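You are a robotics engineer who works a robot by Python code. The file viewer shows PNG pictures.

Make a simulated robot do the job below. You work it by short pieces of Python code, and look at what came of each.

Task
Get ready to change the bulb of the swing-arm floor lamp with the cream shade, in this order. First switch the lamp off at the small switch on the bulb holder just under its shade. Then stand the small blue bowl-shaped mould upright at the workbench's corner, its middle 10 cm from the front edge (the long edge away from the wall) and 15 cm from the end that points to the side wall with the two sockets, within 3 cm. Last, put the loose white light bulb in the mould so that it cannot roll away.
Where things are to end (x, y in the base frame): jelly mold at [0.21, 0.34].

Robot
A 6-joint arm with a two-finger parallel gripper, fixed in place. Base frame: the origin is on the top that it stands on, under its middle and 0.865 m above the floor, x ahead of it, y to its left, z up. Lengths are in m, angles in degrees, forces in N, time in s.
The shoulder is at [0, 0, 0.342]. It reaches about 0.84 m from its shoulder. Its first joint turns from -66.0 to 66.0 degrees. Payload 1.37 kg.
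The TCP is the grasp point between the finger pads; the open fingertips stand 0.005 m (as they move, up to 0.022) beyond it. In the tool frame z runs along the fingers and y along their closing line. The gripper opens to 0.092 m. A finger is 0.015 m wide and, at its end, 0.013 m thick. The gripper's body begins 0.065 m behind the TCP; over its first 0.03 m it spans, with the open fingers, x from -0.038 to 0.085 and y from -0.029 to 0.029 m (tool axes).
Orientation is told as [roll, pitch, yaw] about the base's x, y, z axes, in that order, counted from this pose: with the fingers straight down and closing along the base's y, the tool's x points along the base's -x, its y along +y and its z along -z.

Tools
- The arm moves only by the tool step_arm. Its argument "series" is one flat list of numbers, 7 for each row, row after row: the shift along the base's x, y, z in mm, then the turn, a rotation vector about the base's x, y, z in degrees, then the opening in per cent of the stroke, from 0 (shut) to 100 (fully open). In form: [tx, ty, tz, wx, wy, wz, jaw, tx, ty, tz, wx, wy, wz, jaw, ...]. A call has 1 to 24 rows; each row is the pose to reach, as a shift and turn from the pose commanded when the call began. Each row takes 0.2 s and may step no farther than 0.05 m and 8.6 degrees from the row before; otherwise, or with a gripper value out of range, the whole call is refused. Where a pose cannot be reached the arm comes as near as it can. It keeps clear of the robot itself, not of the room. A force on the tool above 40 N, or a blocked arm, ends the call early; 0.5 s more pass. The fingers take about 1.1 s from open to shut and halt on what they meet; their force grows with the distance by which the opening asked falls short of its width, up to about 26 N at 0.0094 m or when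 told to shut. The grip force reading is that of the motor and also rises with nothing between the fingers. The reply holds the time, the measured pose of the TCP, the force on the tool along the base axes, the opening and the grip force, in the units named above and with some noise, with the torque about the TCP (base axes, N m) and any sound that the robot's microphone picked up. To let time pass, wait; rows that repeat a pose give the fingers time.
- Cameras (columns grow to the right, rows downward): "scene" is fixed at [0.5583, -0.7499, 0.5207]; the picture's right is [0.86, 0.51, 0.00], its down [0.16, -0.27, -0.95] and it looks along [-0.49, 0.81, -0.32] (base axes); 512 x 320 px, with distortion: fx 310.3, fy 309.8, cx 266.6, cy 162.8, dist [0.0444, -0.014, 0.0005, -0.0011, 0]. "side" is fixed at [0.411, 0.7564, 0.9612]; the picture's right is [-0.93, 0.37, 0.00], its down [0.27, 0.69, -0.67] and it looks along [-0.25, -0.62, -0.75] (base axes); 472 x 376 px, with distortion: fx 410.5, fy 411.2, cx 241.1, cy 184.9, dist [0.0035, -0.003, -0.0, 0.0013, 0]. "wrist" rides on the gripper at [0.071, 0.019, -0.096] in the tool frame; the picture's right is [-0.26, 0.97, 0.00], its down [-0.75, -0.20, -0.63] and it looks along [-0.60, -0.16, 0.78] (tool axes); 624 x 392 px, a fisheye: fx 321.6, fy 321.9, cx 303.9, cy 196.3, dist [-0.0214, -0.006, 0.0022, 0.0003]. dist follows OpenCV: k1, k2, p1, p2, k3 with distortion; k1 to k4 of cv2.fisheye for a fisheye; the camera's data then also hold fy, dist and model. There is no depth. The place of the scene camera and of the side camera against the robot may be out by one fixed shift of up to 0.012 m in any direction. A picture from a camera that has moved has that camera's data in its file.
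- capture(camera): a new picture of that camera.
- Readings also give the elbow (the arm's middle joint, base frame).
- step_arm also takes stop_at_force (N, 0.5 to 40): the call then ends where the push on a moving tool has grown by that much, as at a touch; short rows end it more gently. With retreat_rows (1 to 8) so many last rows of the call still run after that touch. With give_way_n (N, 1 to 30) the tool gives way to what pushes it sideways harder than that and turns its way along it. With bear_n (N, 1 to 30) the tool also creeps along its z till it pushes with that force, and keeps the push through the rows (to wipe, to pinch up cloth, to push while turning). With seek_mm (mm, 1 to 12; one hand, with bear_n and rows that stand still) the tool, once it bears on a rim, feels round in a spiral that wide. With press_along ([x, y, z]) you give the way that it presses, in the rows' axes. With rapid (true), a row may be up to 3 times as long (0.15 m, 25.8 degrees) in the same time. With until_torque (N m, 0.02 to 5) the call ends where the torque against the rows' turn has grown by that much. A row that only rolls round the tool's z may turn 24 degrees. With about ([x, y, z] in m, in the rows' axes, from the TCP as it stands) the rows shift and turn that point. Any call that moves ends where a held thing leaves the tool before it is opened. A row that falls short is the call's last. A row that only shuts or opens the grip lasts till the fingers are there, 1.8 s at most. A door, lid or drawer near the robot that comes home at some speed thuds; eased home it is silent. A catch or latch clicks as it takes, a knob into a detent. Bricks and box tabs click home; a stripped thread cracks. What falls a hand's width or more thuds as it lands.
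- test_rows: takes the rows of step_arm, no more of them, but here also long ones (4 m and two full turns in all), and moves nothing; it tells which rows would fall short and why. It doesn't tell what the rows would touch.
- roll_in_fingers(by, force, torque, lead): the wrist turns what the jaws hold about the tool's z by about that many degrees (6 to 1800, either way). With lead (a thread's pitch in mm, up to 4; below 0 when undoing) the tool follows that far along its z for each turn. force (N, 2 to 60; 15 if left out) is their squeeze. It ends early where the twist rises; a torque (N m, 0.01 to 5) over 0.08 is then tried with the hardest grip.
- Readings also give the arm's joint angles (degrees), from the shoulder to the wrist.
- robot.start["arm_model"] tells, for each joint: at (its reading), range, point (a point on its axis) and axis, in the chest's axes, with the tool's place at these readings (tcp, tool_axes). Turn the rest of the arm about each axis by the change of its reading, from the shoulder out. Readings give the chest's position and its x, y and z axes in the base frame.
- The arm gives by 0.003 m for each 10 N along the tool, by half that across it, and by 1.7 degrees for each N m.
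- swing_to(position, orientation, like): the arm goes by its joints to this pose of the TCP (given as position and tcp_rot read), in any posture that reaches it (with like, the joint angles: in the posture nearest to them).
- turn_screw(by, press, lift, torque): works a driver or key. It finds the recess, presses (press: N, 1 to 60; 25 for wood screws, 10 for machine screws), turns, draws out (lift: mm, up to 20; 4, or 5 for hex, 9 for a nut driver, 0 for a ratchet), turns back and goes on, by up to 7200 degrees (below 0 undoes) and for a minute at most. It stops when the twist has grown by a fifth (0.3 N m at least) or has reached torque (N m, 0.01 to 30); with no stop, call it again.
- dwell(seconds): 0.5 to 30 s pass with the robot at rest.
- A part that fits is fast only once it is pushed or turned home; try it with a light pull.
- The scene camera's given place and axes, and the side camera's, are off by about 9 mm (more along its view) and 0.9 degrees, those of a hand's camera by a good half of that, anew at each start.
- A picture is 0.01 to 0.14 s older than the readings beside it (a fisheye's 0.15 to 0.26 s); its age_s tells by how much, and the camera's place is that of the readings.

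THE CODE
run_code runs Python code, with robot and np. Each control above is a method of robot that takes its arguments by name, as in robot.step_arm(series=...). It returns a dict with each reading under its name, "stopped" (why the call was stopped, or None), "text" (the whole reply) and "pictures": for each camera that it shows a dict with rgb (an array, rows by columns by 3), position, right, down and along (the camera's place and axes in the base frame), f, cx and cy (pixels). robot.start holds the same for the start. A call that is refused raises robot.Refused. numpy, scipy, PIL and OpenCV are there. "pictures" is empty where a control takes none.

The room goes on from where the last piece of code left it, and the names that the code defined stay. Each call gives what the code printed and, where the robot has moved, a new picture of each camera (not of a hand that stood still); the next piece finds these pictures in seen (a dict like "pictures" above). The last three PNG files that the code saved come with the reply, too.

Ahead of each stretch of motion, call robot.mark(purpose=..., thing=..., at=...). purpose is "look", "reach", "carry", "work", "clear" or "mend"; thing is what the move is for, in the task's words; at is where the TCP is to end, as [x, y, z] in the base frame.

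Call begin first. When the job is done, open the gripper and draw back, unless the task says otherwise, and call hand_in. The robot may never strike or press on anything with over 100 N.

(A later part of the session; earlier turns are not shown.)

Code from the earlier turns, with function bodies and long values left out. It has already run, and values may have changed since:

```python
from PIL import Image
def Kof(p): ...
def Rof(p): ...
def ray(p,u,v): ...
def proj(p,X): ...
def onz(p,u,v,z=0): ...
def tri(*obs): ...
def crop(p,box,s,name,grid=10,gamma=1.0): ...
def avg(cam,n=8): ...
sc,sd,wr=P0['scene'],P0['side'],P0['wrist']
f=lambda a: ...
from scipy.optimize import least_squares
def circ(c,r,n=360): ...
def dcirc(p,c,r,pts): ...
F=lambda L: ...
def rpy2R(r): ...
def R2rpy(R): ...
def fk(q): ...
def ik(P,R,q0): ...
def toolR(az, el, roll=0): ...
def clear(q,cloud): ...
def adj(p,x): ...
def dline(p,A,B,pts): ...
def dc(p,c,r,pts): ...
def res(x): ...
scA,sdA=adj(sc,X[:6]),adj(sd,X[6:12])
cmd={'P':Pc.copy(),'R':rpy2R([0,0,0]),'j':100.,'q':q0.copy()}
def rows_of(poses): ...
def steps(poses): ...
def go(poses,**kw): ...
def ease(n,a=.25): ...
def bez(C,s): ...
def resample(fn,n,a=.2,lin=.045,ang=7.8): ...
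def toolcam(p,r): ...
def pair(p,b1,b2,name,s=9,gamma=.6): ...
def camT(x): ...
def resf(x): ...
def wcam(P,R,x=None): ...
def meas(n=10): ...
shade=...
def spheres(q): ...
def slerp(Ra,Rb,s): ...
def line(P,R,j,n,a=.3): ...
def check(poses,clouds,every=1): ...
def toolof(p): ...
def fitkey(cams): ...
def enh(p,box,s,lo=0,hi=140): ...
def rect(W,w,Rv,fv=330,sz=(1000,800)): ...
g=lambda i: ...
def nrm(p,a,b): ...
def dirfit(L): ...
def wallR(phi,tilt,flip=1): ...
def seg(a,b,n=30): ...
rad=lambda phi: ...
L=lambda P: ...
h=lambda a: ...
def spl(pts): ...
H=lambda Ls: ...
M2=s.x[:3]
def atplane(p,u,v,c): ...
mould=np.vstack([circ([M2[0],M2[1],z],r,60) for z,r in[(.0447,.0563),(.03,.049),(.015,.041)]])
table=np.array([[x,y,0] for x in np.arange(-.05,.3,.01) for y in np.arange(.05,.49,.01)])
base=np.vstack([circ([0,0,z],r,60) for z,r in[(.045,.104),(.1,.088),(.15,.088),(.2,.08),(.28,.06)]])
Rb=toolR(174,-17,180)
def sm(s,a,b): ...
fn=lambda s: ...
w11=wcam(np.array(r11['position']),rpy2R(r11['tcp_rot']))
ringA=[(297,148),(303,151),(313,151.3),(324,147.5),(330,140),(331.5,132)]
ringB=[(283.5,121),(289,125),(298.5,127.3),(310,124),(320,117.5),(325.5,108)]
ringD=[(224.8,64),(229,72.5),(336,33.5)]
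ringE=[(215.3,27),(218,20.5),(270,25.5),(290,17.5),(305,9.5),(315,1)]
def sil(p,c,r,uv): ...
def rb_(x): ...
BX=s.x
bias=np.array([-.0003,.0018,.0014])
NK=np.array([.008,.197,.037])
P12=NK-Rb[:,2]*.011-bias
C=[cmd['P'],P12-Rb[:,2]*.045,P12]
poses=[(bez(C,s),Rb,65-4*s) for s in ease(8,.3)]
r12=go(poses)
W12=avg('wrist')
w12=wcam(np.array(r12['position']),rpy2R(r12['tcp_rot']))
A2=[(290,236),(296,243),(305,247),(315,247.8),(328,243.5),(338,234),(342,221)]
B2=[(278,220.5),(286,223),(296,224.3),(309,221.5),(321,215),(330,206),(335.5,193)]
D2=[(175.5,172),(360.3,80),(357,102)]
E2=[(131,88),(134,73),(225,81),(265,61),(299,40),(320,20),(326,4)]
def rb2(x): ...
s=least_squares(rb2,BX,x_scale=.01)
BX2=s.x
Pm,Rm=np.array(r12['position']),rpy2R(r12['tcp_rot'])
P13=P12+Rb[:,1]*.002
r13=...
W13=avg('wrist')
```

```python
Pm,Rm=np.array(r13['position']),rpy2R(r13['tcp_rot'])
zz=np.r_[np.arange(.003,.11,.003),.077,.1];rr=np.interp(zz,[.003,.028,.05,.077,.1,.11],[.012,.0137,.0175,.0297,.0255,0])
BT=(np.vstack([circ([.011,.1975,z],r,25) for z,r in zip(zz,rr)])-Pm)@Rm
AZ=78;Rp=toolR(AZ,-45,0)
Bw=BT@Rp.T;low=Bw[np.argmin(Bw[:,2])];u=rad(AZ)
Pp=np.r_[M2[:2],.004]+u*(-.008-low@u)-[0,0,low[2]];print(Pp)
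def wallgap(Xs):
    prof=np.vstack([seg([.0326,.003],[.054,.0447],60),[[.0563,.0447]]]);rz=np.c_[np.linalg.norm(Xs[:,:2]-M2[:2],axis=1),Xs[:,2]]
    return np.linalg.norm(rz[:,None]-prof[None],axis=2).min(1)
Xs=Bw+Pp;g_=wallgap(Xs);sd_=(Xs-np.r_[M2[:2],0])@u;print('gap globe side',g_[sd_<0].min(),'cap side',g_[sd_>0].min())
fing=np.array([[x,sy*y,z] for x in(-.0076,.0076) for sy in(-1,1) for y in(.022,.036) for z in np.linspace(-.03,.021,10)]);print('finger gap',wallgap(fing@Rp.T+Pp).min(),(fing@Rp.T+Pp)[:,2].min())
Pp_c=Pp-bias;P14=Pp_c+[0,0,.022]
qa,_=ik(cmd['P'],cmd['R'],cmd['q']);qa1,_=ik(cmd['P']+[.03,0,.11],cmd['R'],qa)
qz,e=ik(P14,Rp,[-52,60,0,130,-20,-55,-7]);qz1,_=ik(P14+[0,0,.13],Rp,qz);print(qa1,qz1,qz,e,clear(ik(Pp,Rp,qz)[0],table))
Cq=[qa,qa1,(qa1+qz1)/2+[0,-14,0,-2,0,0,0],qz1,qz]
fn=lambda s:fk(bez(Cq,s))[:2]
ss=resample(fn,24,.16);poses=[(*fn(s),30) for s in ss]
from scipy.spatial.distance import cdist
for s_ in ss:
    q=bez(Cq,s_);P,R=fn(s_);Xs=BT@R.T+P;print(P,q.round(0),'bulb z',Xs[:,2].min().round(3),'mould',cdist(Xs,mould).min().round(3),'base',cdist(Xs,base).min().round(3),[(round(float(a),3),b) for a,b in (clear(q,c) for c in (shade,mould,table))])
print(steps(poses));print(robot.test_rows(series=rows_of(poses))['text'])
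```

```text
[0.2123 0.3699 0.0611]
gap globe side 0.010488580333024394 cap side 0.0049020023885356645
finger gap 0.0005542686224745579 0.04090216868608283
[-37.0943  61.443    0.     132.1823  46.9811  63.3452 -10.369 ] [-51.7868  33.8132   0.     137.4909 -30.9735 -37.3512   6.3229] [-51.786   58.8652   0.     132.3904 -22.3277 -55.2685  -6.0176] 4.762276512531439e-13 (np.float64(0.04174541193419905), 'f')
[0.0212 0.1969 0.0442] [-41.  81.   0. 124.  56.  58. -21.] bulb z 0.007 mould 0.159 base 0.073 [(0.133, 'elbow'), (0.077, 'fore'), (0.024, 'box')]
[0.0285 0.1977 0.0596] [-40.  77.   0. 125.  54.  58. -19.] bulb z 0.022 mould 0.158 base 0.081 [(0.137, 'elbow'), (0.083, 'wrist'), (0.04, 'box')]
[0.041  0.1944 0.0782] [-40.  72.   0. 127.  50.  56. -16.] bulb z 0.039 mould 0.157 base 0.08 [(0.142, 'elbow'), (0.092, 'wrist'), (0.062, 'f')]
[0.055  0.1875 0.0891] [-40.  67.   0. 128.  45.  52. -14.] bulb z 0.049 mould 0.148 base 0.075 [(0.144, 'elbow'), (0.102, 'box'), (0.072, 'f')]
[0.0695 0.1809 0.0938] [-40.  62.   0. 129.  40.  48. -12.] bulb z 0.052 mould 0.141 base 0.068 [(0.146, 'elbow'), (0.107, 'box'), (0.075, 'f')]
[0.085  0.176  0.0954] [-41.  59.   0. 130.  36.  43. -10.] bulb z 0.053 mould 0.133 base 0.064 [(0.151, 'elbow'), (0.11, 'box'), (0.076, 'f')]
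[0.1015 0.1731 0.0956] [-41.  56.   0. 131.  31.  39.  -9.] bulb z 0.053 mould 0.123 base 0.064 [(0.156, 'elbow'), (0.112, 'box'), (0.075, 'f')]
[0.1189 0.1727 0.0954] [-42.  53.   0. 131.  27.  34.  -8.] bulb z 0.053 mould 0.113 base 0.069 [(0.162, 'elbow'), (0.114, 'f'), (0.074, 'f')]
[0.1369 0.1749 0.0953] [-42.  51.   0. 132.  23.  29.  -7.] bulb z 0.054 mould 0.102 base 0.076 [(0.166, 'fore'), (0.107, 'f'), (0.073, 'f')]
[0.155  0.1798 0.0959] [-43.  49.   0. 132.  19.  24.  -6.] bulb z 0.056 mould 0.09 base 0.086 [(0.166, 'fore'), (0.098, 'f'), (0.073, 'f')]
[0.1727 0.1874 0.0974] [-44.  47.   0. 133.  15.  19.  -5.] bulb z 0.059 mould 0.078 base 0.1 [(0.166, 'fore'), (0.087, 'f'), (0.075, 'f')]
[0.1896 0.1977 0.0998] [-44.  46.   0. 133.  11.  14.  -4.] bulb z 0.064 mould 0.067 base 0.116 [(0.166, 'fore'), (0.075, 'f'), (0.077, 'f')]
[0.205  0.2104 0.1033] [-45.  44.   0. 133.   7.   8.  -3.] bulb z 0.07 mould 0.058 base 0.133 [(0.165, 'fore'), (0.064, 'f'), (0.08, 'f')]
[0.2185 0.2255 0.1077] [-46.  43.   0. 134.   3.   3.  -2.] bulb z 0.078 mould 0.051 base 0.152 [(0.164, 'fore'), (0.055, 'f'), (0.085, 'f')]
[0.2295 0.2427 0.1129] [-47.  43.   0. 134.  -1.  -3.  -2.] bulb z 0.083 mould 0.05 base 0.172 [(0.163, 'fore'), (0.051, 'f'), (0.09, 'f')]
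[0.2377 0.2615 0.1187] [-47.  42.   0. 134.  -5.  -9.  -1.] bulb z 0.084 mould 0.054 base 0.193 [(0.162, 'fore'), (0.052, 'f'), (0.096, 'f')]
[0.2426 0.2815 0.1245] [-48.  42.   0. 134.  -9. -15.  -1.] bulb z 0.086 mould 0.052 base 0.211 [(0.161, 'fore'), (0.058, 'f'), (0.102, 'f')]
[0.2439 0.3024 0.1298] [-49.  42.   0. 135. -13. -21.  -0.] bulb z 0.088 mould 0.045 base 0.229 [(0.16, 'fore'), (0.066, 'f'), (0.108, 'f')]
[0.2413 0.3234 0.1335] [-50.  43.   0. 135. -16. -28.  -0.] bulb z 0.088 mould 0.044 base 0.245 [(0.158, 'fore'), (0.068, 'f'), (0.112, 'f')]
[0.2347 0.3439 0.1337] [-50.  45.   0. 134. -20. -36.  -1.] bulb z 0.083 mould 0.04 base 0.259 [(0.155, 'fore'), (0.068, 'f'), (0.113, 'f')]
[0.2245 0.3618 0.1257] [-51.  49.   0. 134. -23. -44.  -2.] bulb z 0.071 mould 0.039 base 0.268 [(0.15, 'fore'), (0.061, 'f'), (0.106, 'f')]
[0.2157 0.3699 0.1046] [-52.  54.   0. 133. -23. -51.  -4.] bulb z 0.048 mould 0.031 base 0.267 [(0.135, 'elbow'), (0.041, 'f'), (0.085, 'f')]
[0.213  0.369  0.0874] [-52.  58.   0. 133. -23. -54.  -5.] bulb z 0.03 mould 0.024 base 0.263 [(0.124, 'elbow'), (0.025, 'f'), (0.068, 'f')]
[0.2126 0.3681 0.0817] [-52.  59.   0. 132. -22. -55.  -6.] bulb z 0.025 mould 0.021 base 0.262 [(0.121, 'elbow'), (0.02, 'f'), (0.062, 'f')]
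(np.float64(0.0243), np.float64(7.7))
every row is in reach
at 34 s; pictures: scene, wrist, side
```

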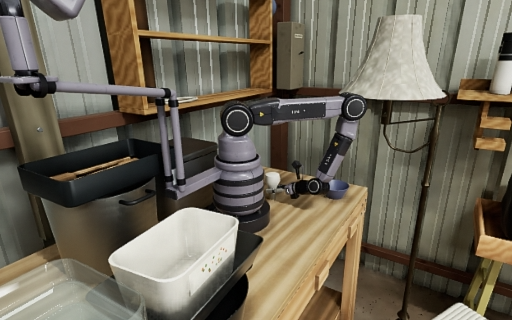

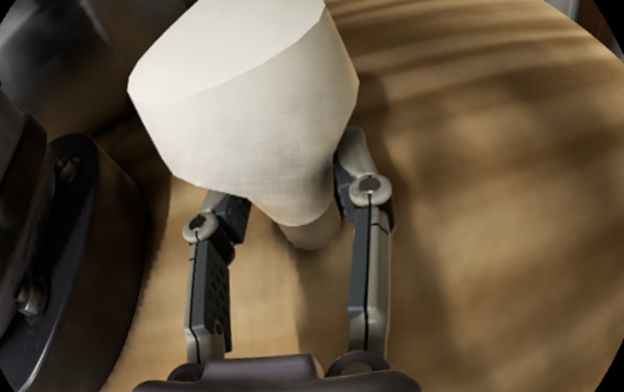

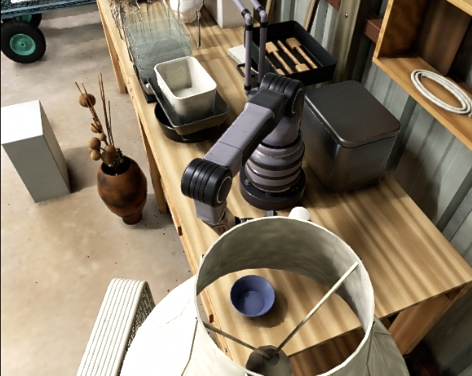

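```python
Rp=toolR(AZ,-43,0);Bw=BT@Rp.T;low=Bw[np.argmin(Bw[:,2])]
Pp=np.r_[M2[:2],.004]+u*(-.0125-low@u)-[0,0,low[2]]
Xs=Bw+Pp;g_=wallgap(Xs);sd_=(Xs-np.r_[M2[:2],0])@u;print(Pp,'gap globe side',g_[sd_<0].min(),'cap side',g_[sd_>0].min(),'finger',wallgap(fing@Rp.T+Pp).min())
Pp_c=Pp-bias;P14=Pp_c+[0,0,.022]
qz,e=ik(P14,Rp,qz);qz1,_=ik(P14+[0,0,.13],Rp,qz)
Cq=[qa,qa1,(qa1+qz1)/2+[0,-14,0,-2,0,0,0],qz1,qz]
ss=resample(fn,24,.16);poses=[(*fn(s),30) for s in ss];print(steps(poses),e,clear(ik(Pp,Rp,qz)[0],table))
robot.mark(purpose='carry',thing='loose white light bulb',at=L(Pp_c))
r14=go(poses)
W14=avg('wrist');w14=wcam(np.array(r14['position']),rpy2R(r14['tcp_rot']))
im=W14['rgb'].copy()
for a,b in proj(w14,circ(M2,.0563,90)).round().astype(int):
    if 0<=a<624 and 0<=b<392: im[b,a]=[255,0,0]
crop(im,(0,0,624,392),2,'a.png',grid=50,gamma=.8)
crop(avg('scene',4),(290,135,380,215),11,'b.png');crop(avg('side',4),(210,255,290,335),11,'c.png')
```

```text
[0.2109 0.3635 0.0624] gap globe side 0.007422947093805876 cap side 0.01004308351148204 finger 0.0038234513920746547
(np.float64(0.0239), np.float64(7.76)) 1.9761303953049736e-13 (np.float64(0.043293246416495054), 'f')
time: 39.3
position: [0.2115, 0.3632, 0.0834]
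tcp_rot: [0.2, -47.1, 77.7]
ft_force: [0.6, 0.2, -0.4]
wrist_torque: [-0.03, -0.01, 0.01]
finger_gap: 0.0336
finger_force: 14.1
joint angles: [-50.9, 59.7, 0.0, 133.9, -22.8, -59.5, -6.9]
elbow: [0.2038, 0.2531, 0.4975]
joints allow a turn about the tool's z of: [180.0, -160.0]
chest position: [0.0, 0.0001, 0.3418]
chest axes: [[1.0, 0.0, 0.0], [0.0, 1.0, 0.0], [0.0, 0.0, 1.0]]
cmd [0.2112 0.3617 0.083 ] [  0. -47.  78.]
at 39 s; pictures: scene, wrist, side, a.png, b.png, c.png
```

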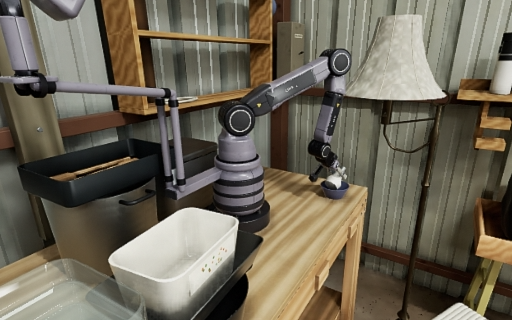

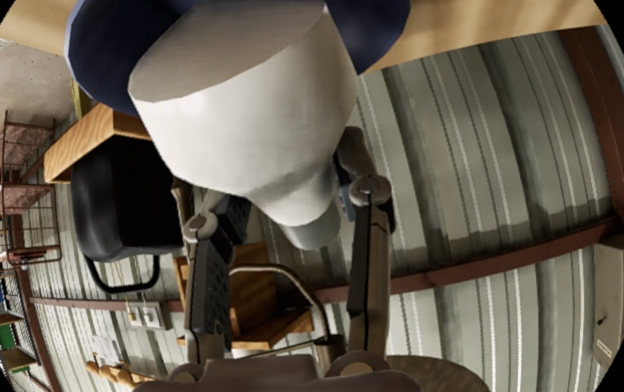

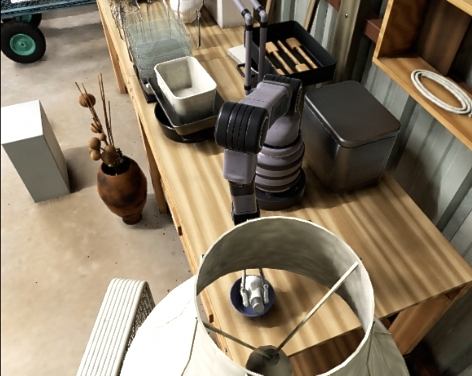

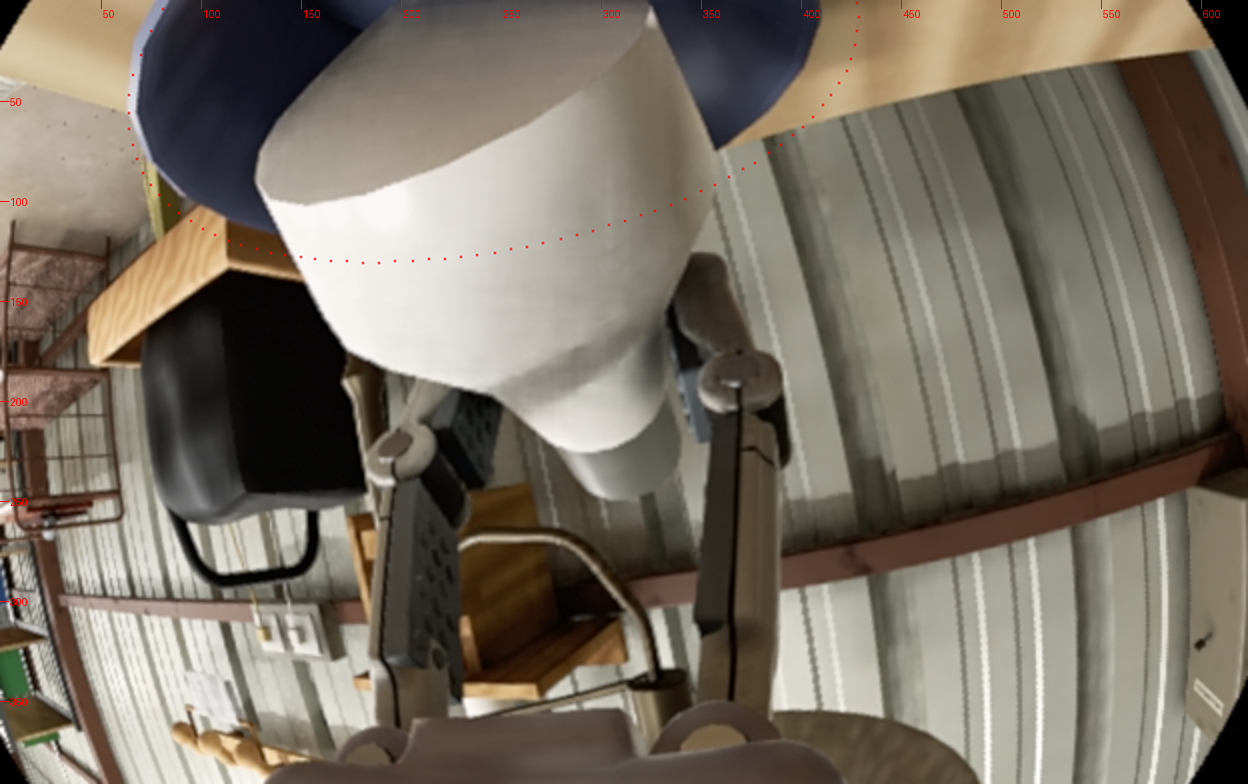

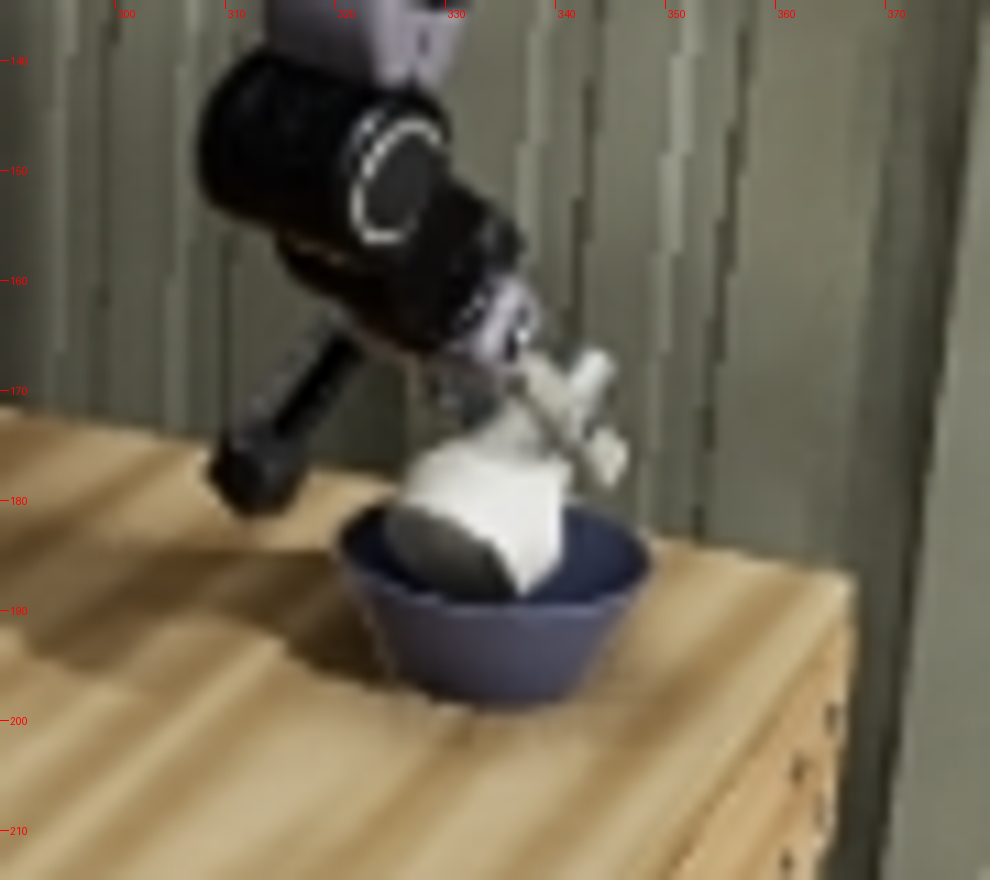

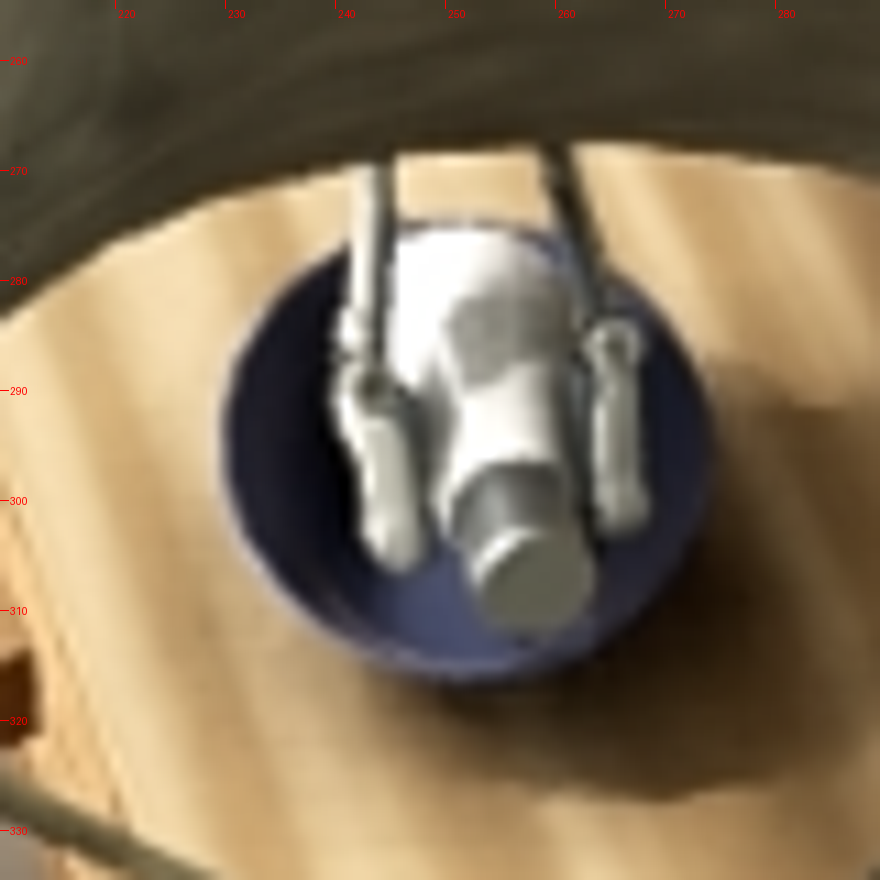

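```python
rim14=H([(158,0),(134,45),(130,105),(146,160),(190,200),(270,231),(722,148),(770,112),(805,65),(820,10)])
s=least_squares(lambda x:dc(w14,x[:3],.0560,rim14),M2,x_scale=.01);print(s.x,s.fun.round(1));Ma=s.x
msd=[(229.4,295),(233,283.5),(241,276.5),(252,274),(268,281),(274.5,295),(271,306),(262,314.3),(251,316.5),(240,313.5),(232,305)]
s=least_squares(lambda x:dc(sdA,[x[0],x[1],.0447],x[2],msd),[.206,.34,.056],x_scale=.01);print(s.x,s.fun.round(1))
Pm,Rm=np.array(r14['position']),rpy2R(r14['tcp_rot'])
for sy,uv in((-1,(243,289.5)),(1,(265,286))):
    T=Pm+Rm@np.array([-.009,sy*.0275,-.018]);print(T,onz(sdA,*uv,T[2]))
```

```text
[0.2096 0.3422 0.0385] [-0.6  1.  -0.6  0.7 -0.4 -0.6  0.1  0.6 -0.1 -0.3]
[0.2104 0.3407 0.0548] [-0.3 -0.2  0.1  0.3  0.   0.1 -0.5  0.   0.2  0.4 -0.1]
[0.2369 0.3505 0.1022] [0.2369 0.3481 0.1022]
[0.1832 0.3621 0.1023] [0.1865 0.3584 0.1023]
at 39 s; pictures: none, as the robot has not moved
```

```python
dz=[3,7.5,11.5,14,16]+list(np.arange(17.2,27,1.2))
poses=[(P14+np.array([.002,.001,0])*min(1,d/12)-[0,0,d/1000],Rp,30) for d in dz]
robot.mark(purpose='carry',thing='loose white light bulb',at=L(Pp_c+[.002,.001,0]))
r15=go(poses,stop_at_force=2)
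crop(avg('scene',4),(290,135,380,215),11,'b.png');crop(avg('side',4),(210,255,290,335),11,'c.png')
```

```text
time: 42.3
position: [0.2137, 0.3634, 0.0603]
tcp_rot: [0.2, -47.0, 77.7]
ft_force: [0.1, -0.4, 0.3]
wrist_torque: [0.01, 0.02, 0.0]
finger_gap: 0.0336
finger_force: 13.6
joint angles: [-50.8, 63.7, 0.0, 131.4, -22.5, -60.7, -7.7]
elbow: [0.2114, 0.2583, 0.4722]
joints allow a turn about the tool's z of: [180.0, -160.0]
chest position: [0.0, 0.0001, 0.3418]
chest axes: [[1.0, 0.0, 0.0], [0.0, 1.0, 0.0], [0.0, 0.0, 1.0]]
stopped in row 13: the force on the tool changed by as much as was asked; the commanded pose now lies on the row's line, as far along as the tool got
cmd [0.2137 0.3634 0.0603] [  0.2 -47.   77.7]
at 42 s; pictures: scene, wrist, side, b.png, c.png
```

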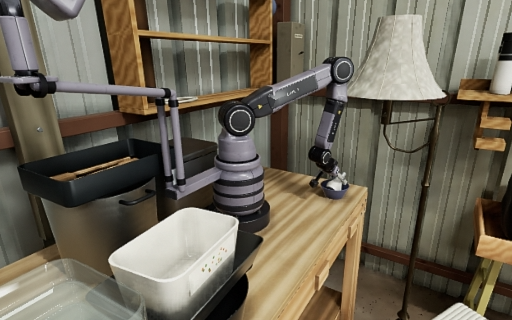

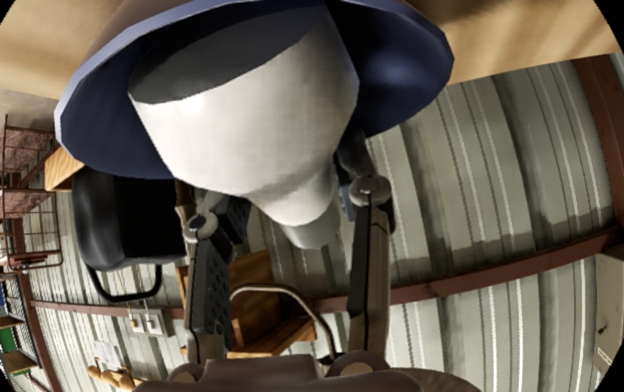

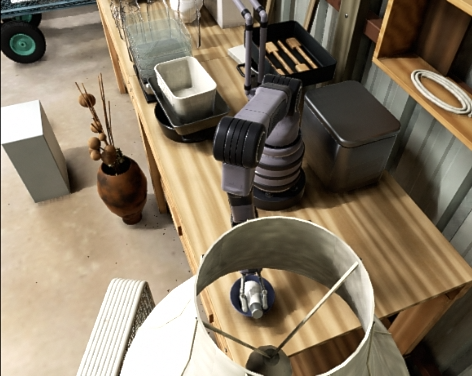

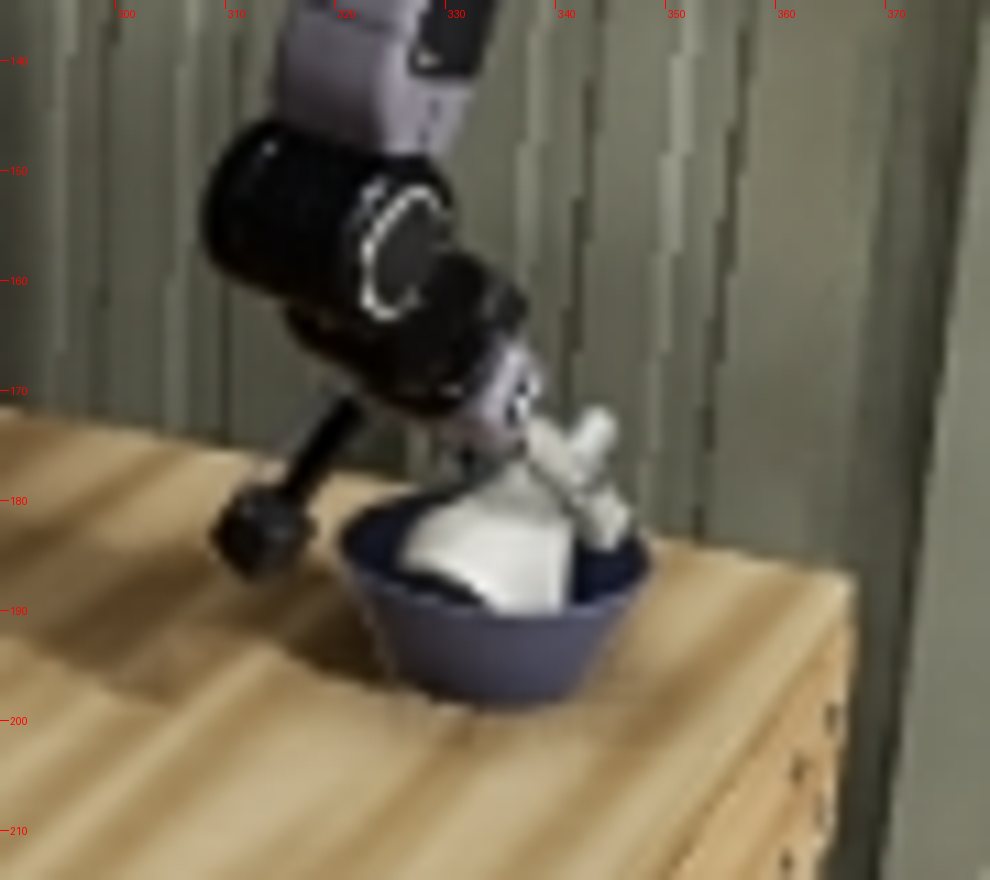

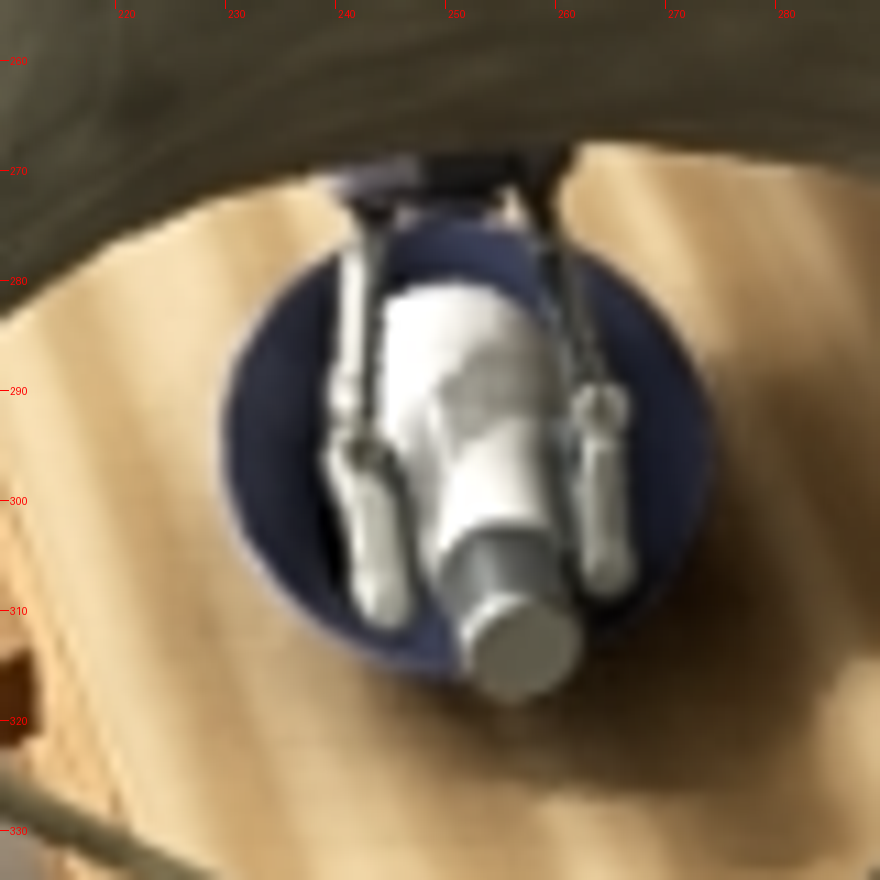

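```python
robot.mark(purpose='clear',thing='loose white light bulb',at=L(cmd['P']))
r16=go([(cmd['P'],cmd['R'],39),(cmd['P'],cmd['R'],46)])
crop(avg('scene',4),(290,135,380,215),11,'b.png');crop(avg('side',4),(210,255,290,335),11,'c.png')
```

```text
time: 43.1
position: [0.2137, 0.3634, 0.0603]
tcp_rot: [0.2, -47.0, 77.7]
ft_force: [0.8, 0.5, 0.3]
mean force: [-0.3, 0.01, 0.01]
wrist_torque: [-0.04, 0.01, 0.02]
finger_gap: 0.0426
finger_force: 0.0
joint angles: [-50.8, 63.7, 0.0, 131.4, -22.5, -60.7, -7.7]
elbow: [0.2114, 0.2583, 0.4722]
joints allow a turn about the tool's z of: [180.0, -160.0]
chest position: [0.0, 0.0001, 0.3418]
chest axes: [[1.0, 0.0, 0.0], [0.0, 1.0, 0.0], [0.0, 0.0, 1.0]]
cmd [0.2137 0.3634 0.0603] [  0.2 -47.   77.7]
at 43 s; pictures: scene, wrist, side, b.png, c.png
```

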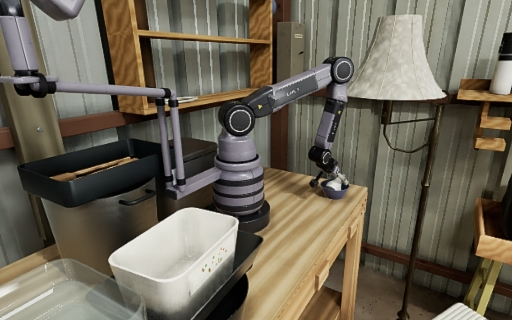

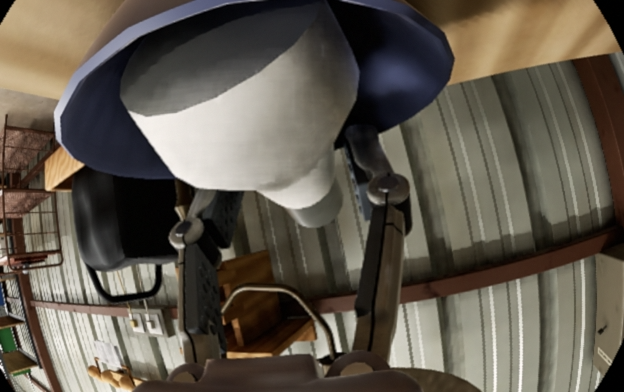

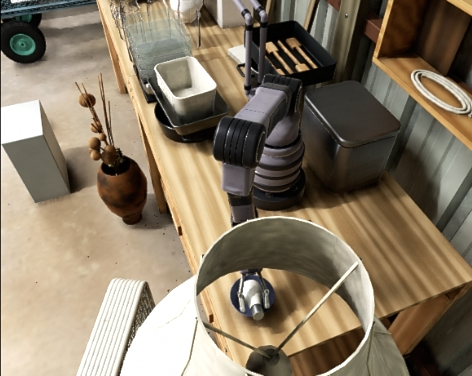

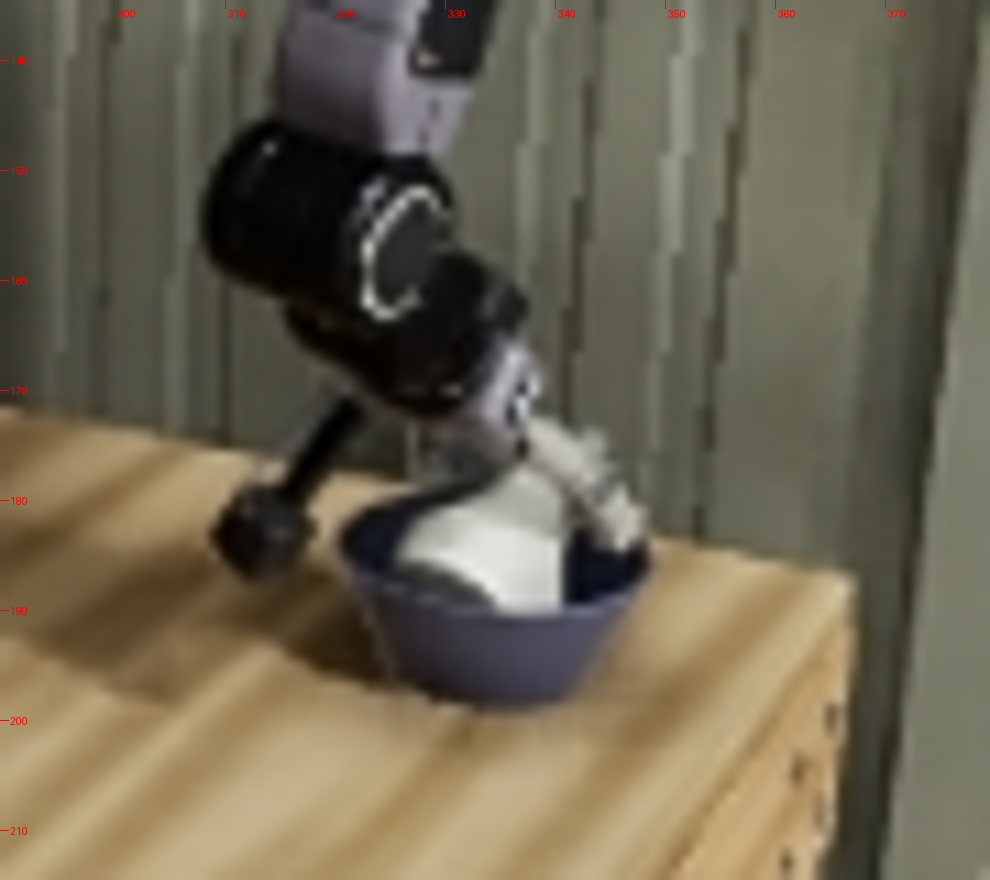

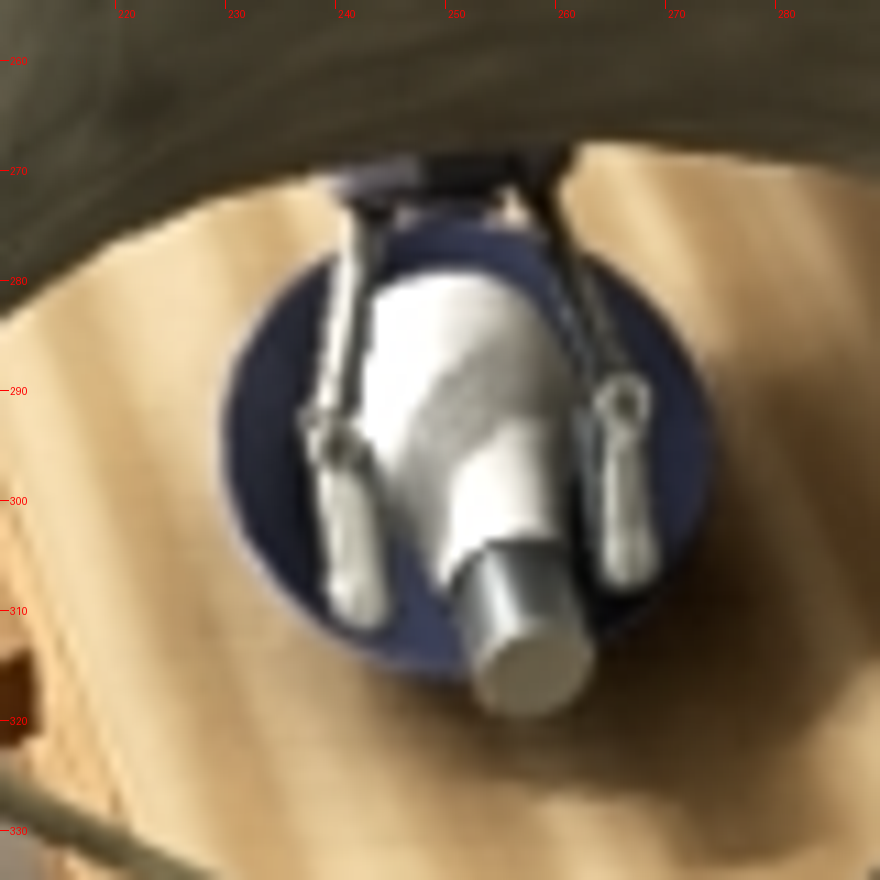

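```python
Pa,Ra=cmd['P'],cmd['R'];Pe=np.array([.21,.335,.20]);Re=toolR(AZ,-50)
C=[Pa,Pa+[0,0,.07],Pe]
poses=[(bez(C,s),slerp(Ra,Re,sm(s,.3,1)),46+54*sm(s,.1,.9)) for s in ease(9,.35)]
check(poses,[shade,base],2)
t=robot.test_rows(series=rows_of(poses))['text'];print(t)
qe,e=ik(Pe,Re,cmd['q'])
if 'every row is in reach' in t and clear(qe,shade)[0]>.06:
    robot.mark(purpose='clear',thing='loose white light bulb',at=L(Pe))
    r17=go(poses)
SE,DE=avg('scene'),avg('side')
a=crop(SE,(295,150,375,215),10,'a.png');b=crop(DE,(212,262,292,327),10,'a.png')
im=Image.new('RGB',(1600,650));im.paste(a,(0,0));im.paste(b,(800,0));im.save('a.png')
Image.fromarray(np.hstack([sc['rgb'],SE['rgb']]).astype(np.uint8)).resize((2048,640)).save('b.png')
Image.fromarray(np.hstack([sd['rgb'],DE['rgb']]).astype(np.uint8)).resize((1888,752)).save('c.png')
```

```text
0 [0.2137 0.3634 0.0637] [-51.  63.   0. 132. -23. -61.  -8.] 0.0 [(0.115, 'elbow'), (0.025, 'upper')]
2 [0.2135 0.3616 0.096 ] [-50.  57.   0. 135. -23. -58.  -6.] 0.0 [(0.131, 'elbow'), (0.029, 'upper')]
4 [0.2124 0.3537 0.1419] [-50.  47.   0. 138. -26. -49.  -3.] 0.0 [(0.166, 'fore'), (0.031, 'upper')]
6 [0.2107 0.3407 0.1852] [-50.  37.   0. 140. -30. -38.   3.] 0.0 [(0.148, 'box'), (0.031, 'upper')]
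8 [0.21  0.335 0.2  ] [-49.  33.   0. 141. -33. -35.   5.] 0.0 [(0.143, 'box'), (0.031, 'upper')]
(np.float64(0.0238), np.float64(2.03))
every row is in reach
time: 45.2
position: [0.2088, 0.3354, 0.2021]
tcp_rot: [-0.2, -40.0, 78.5]
ft_force: [-0.3, -1.0, -0.2]
wrist_torque: [0.01, -0.03, 0.0]
finger_gap: 0.0922
finger_force: 0.1
joint angles: [-49.4, 32.9, 0.0, 140.9, -32.6, -34.8, 4.7]
elbow: [0.143, 0.1689, 0.6252]
joints allow a turn about the tool's z of: [160.0, -170.0]
chest position: [0.0, 0.0001, 0.3418]
chest axes: [[1.0, 0.0, 0.0], [0.0, 1.0, 0.0], [0.0, 0.0, 1.0]]
cmd [0.21  0.335 0.2  ] [ -0. -40.  78.]
at 45 s; pictures: scene, wrist, side, a.png, c.png
```

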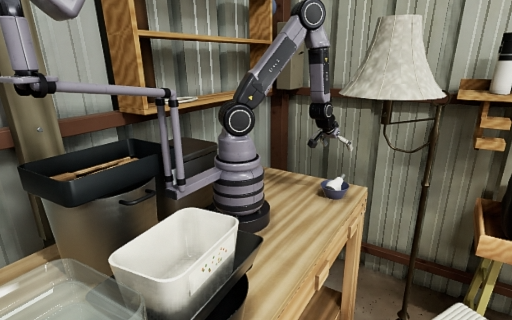

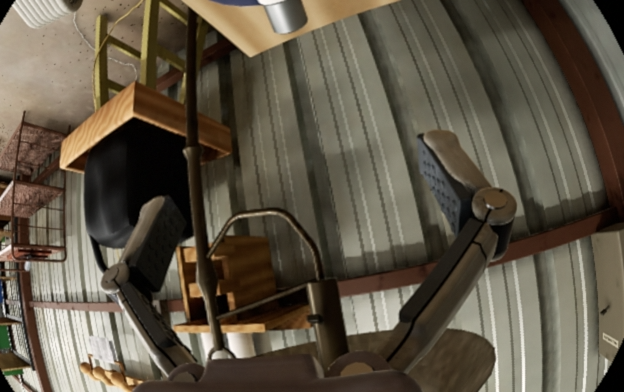

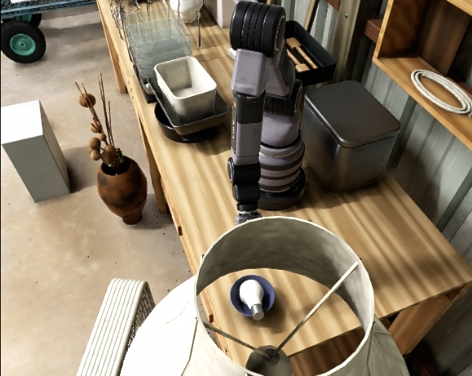

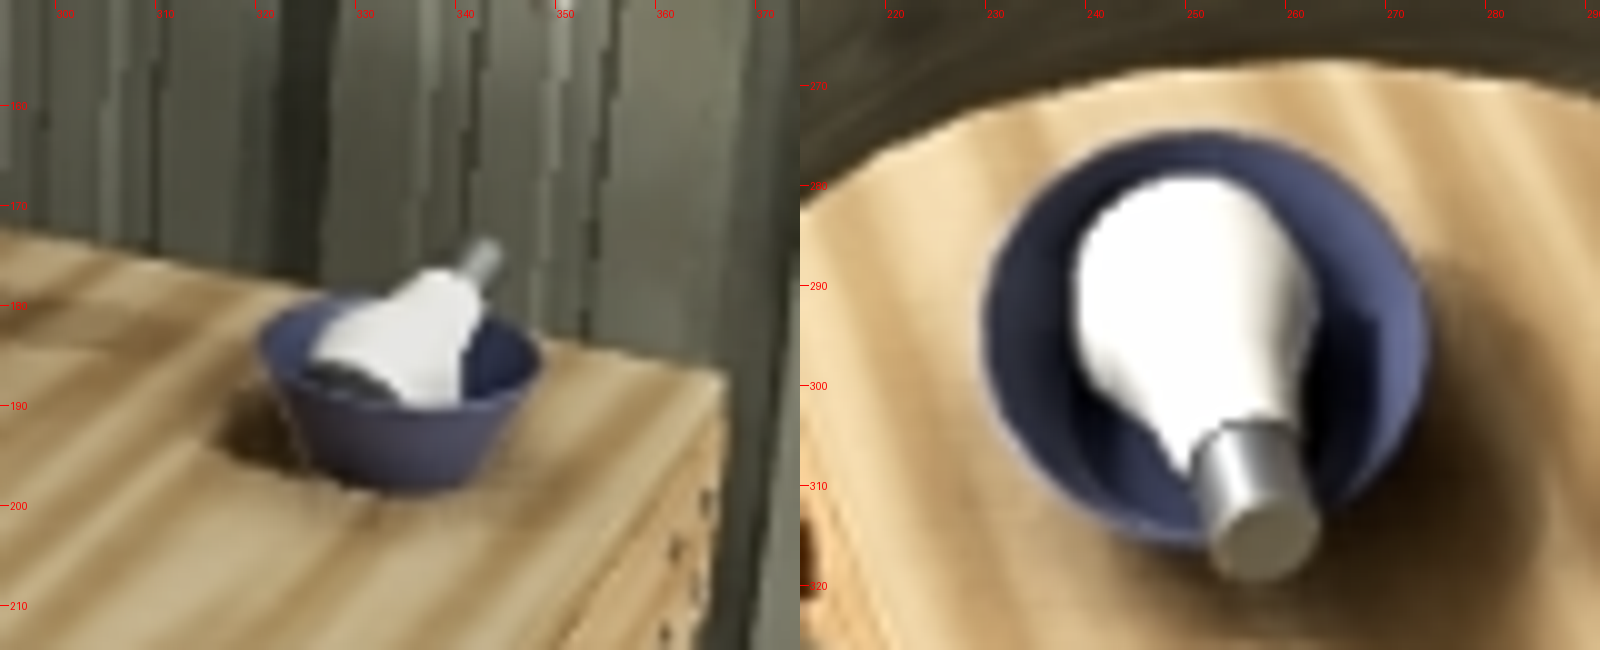

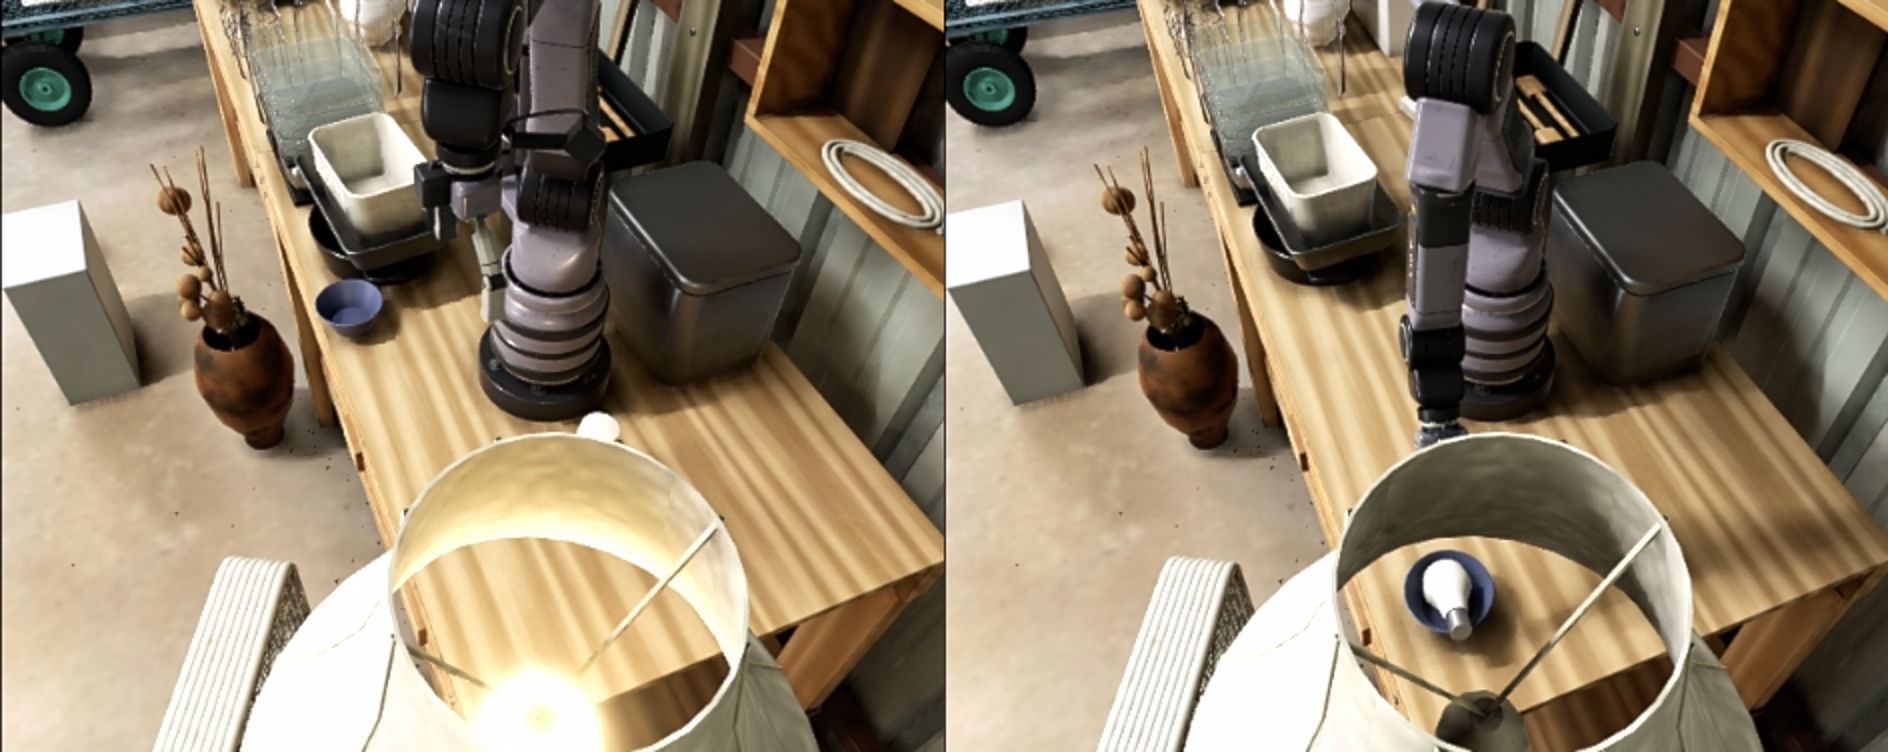

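Request:
hand_in()

```text
Handed in.
```

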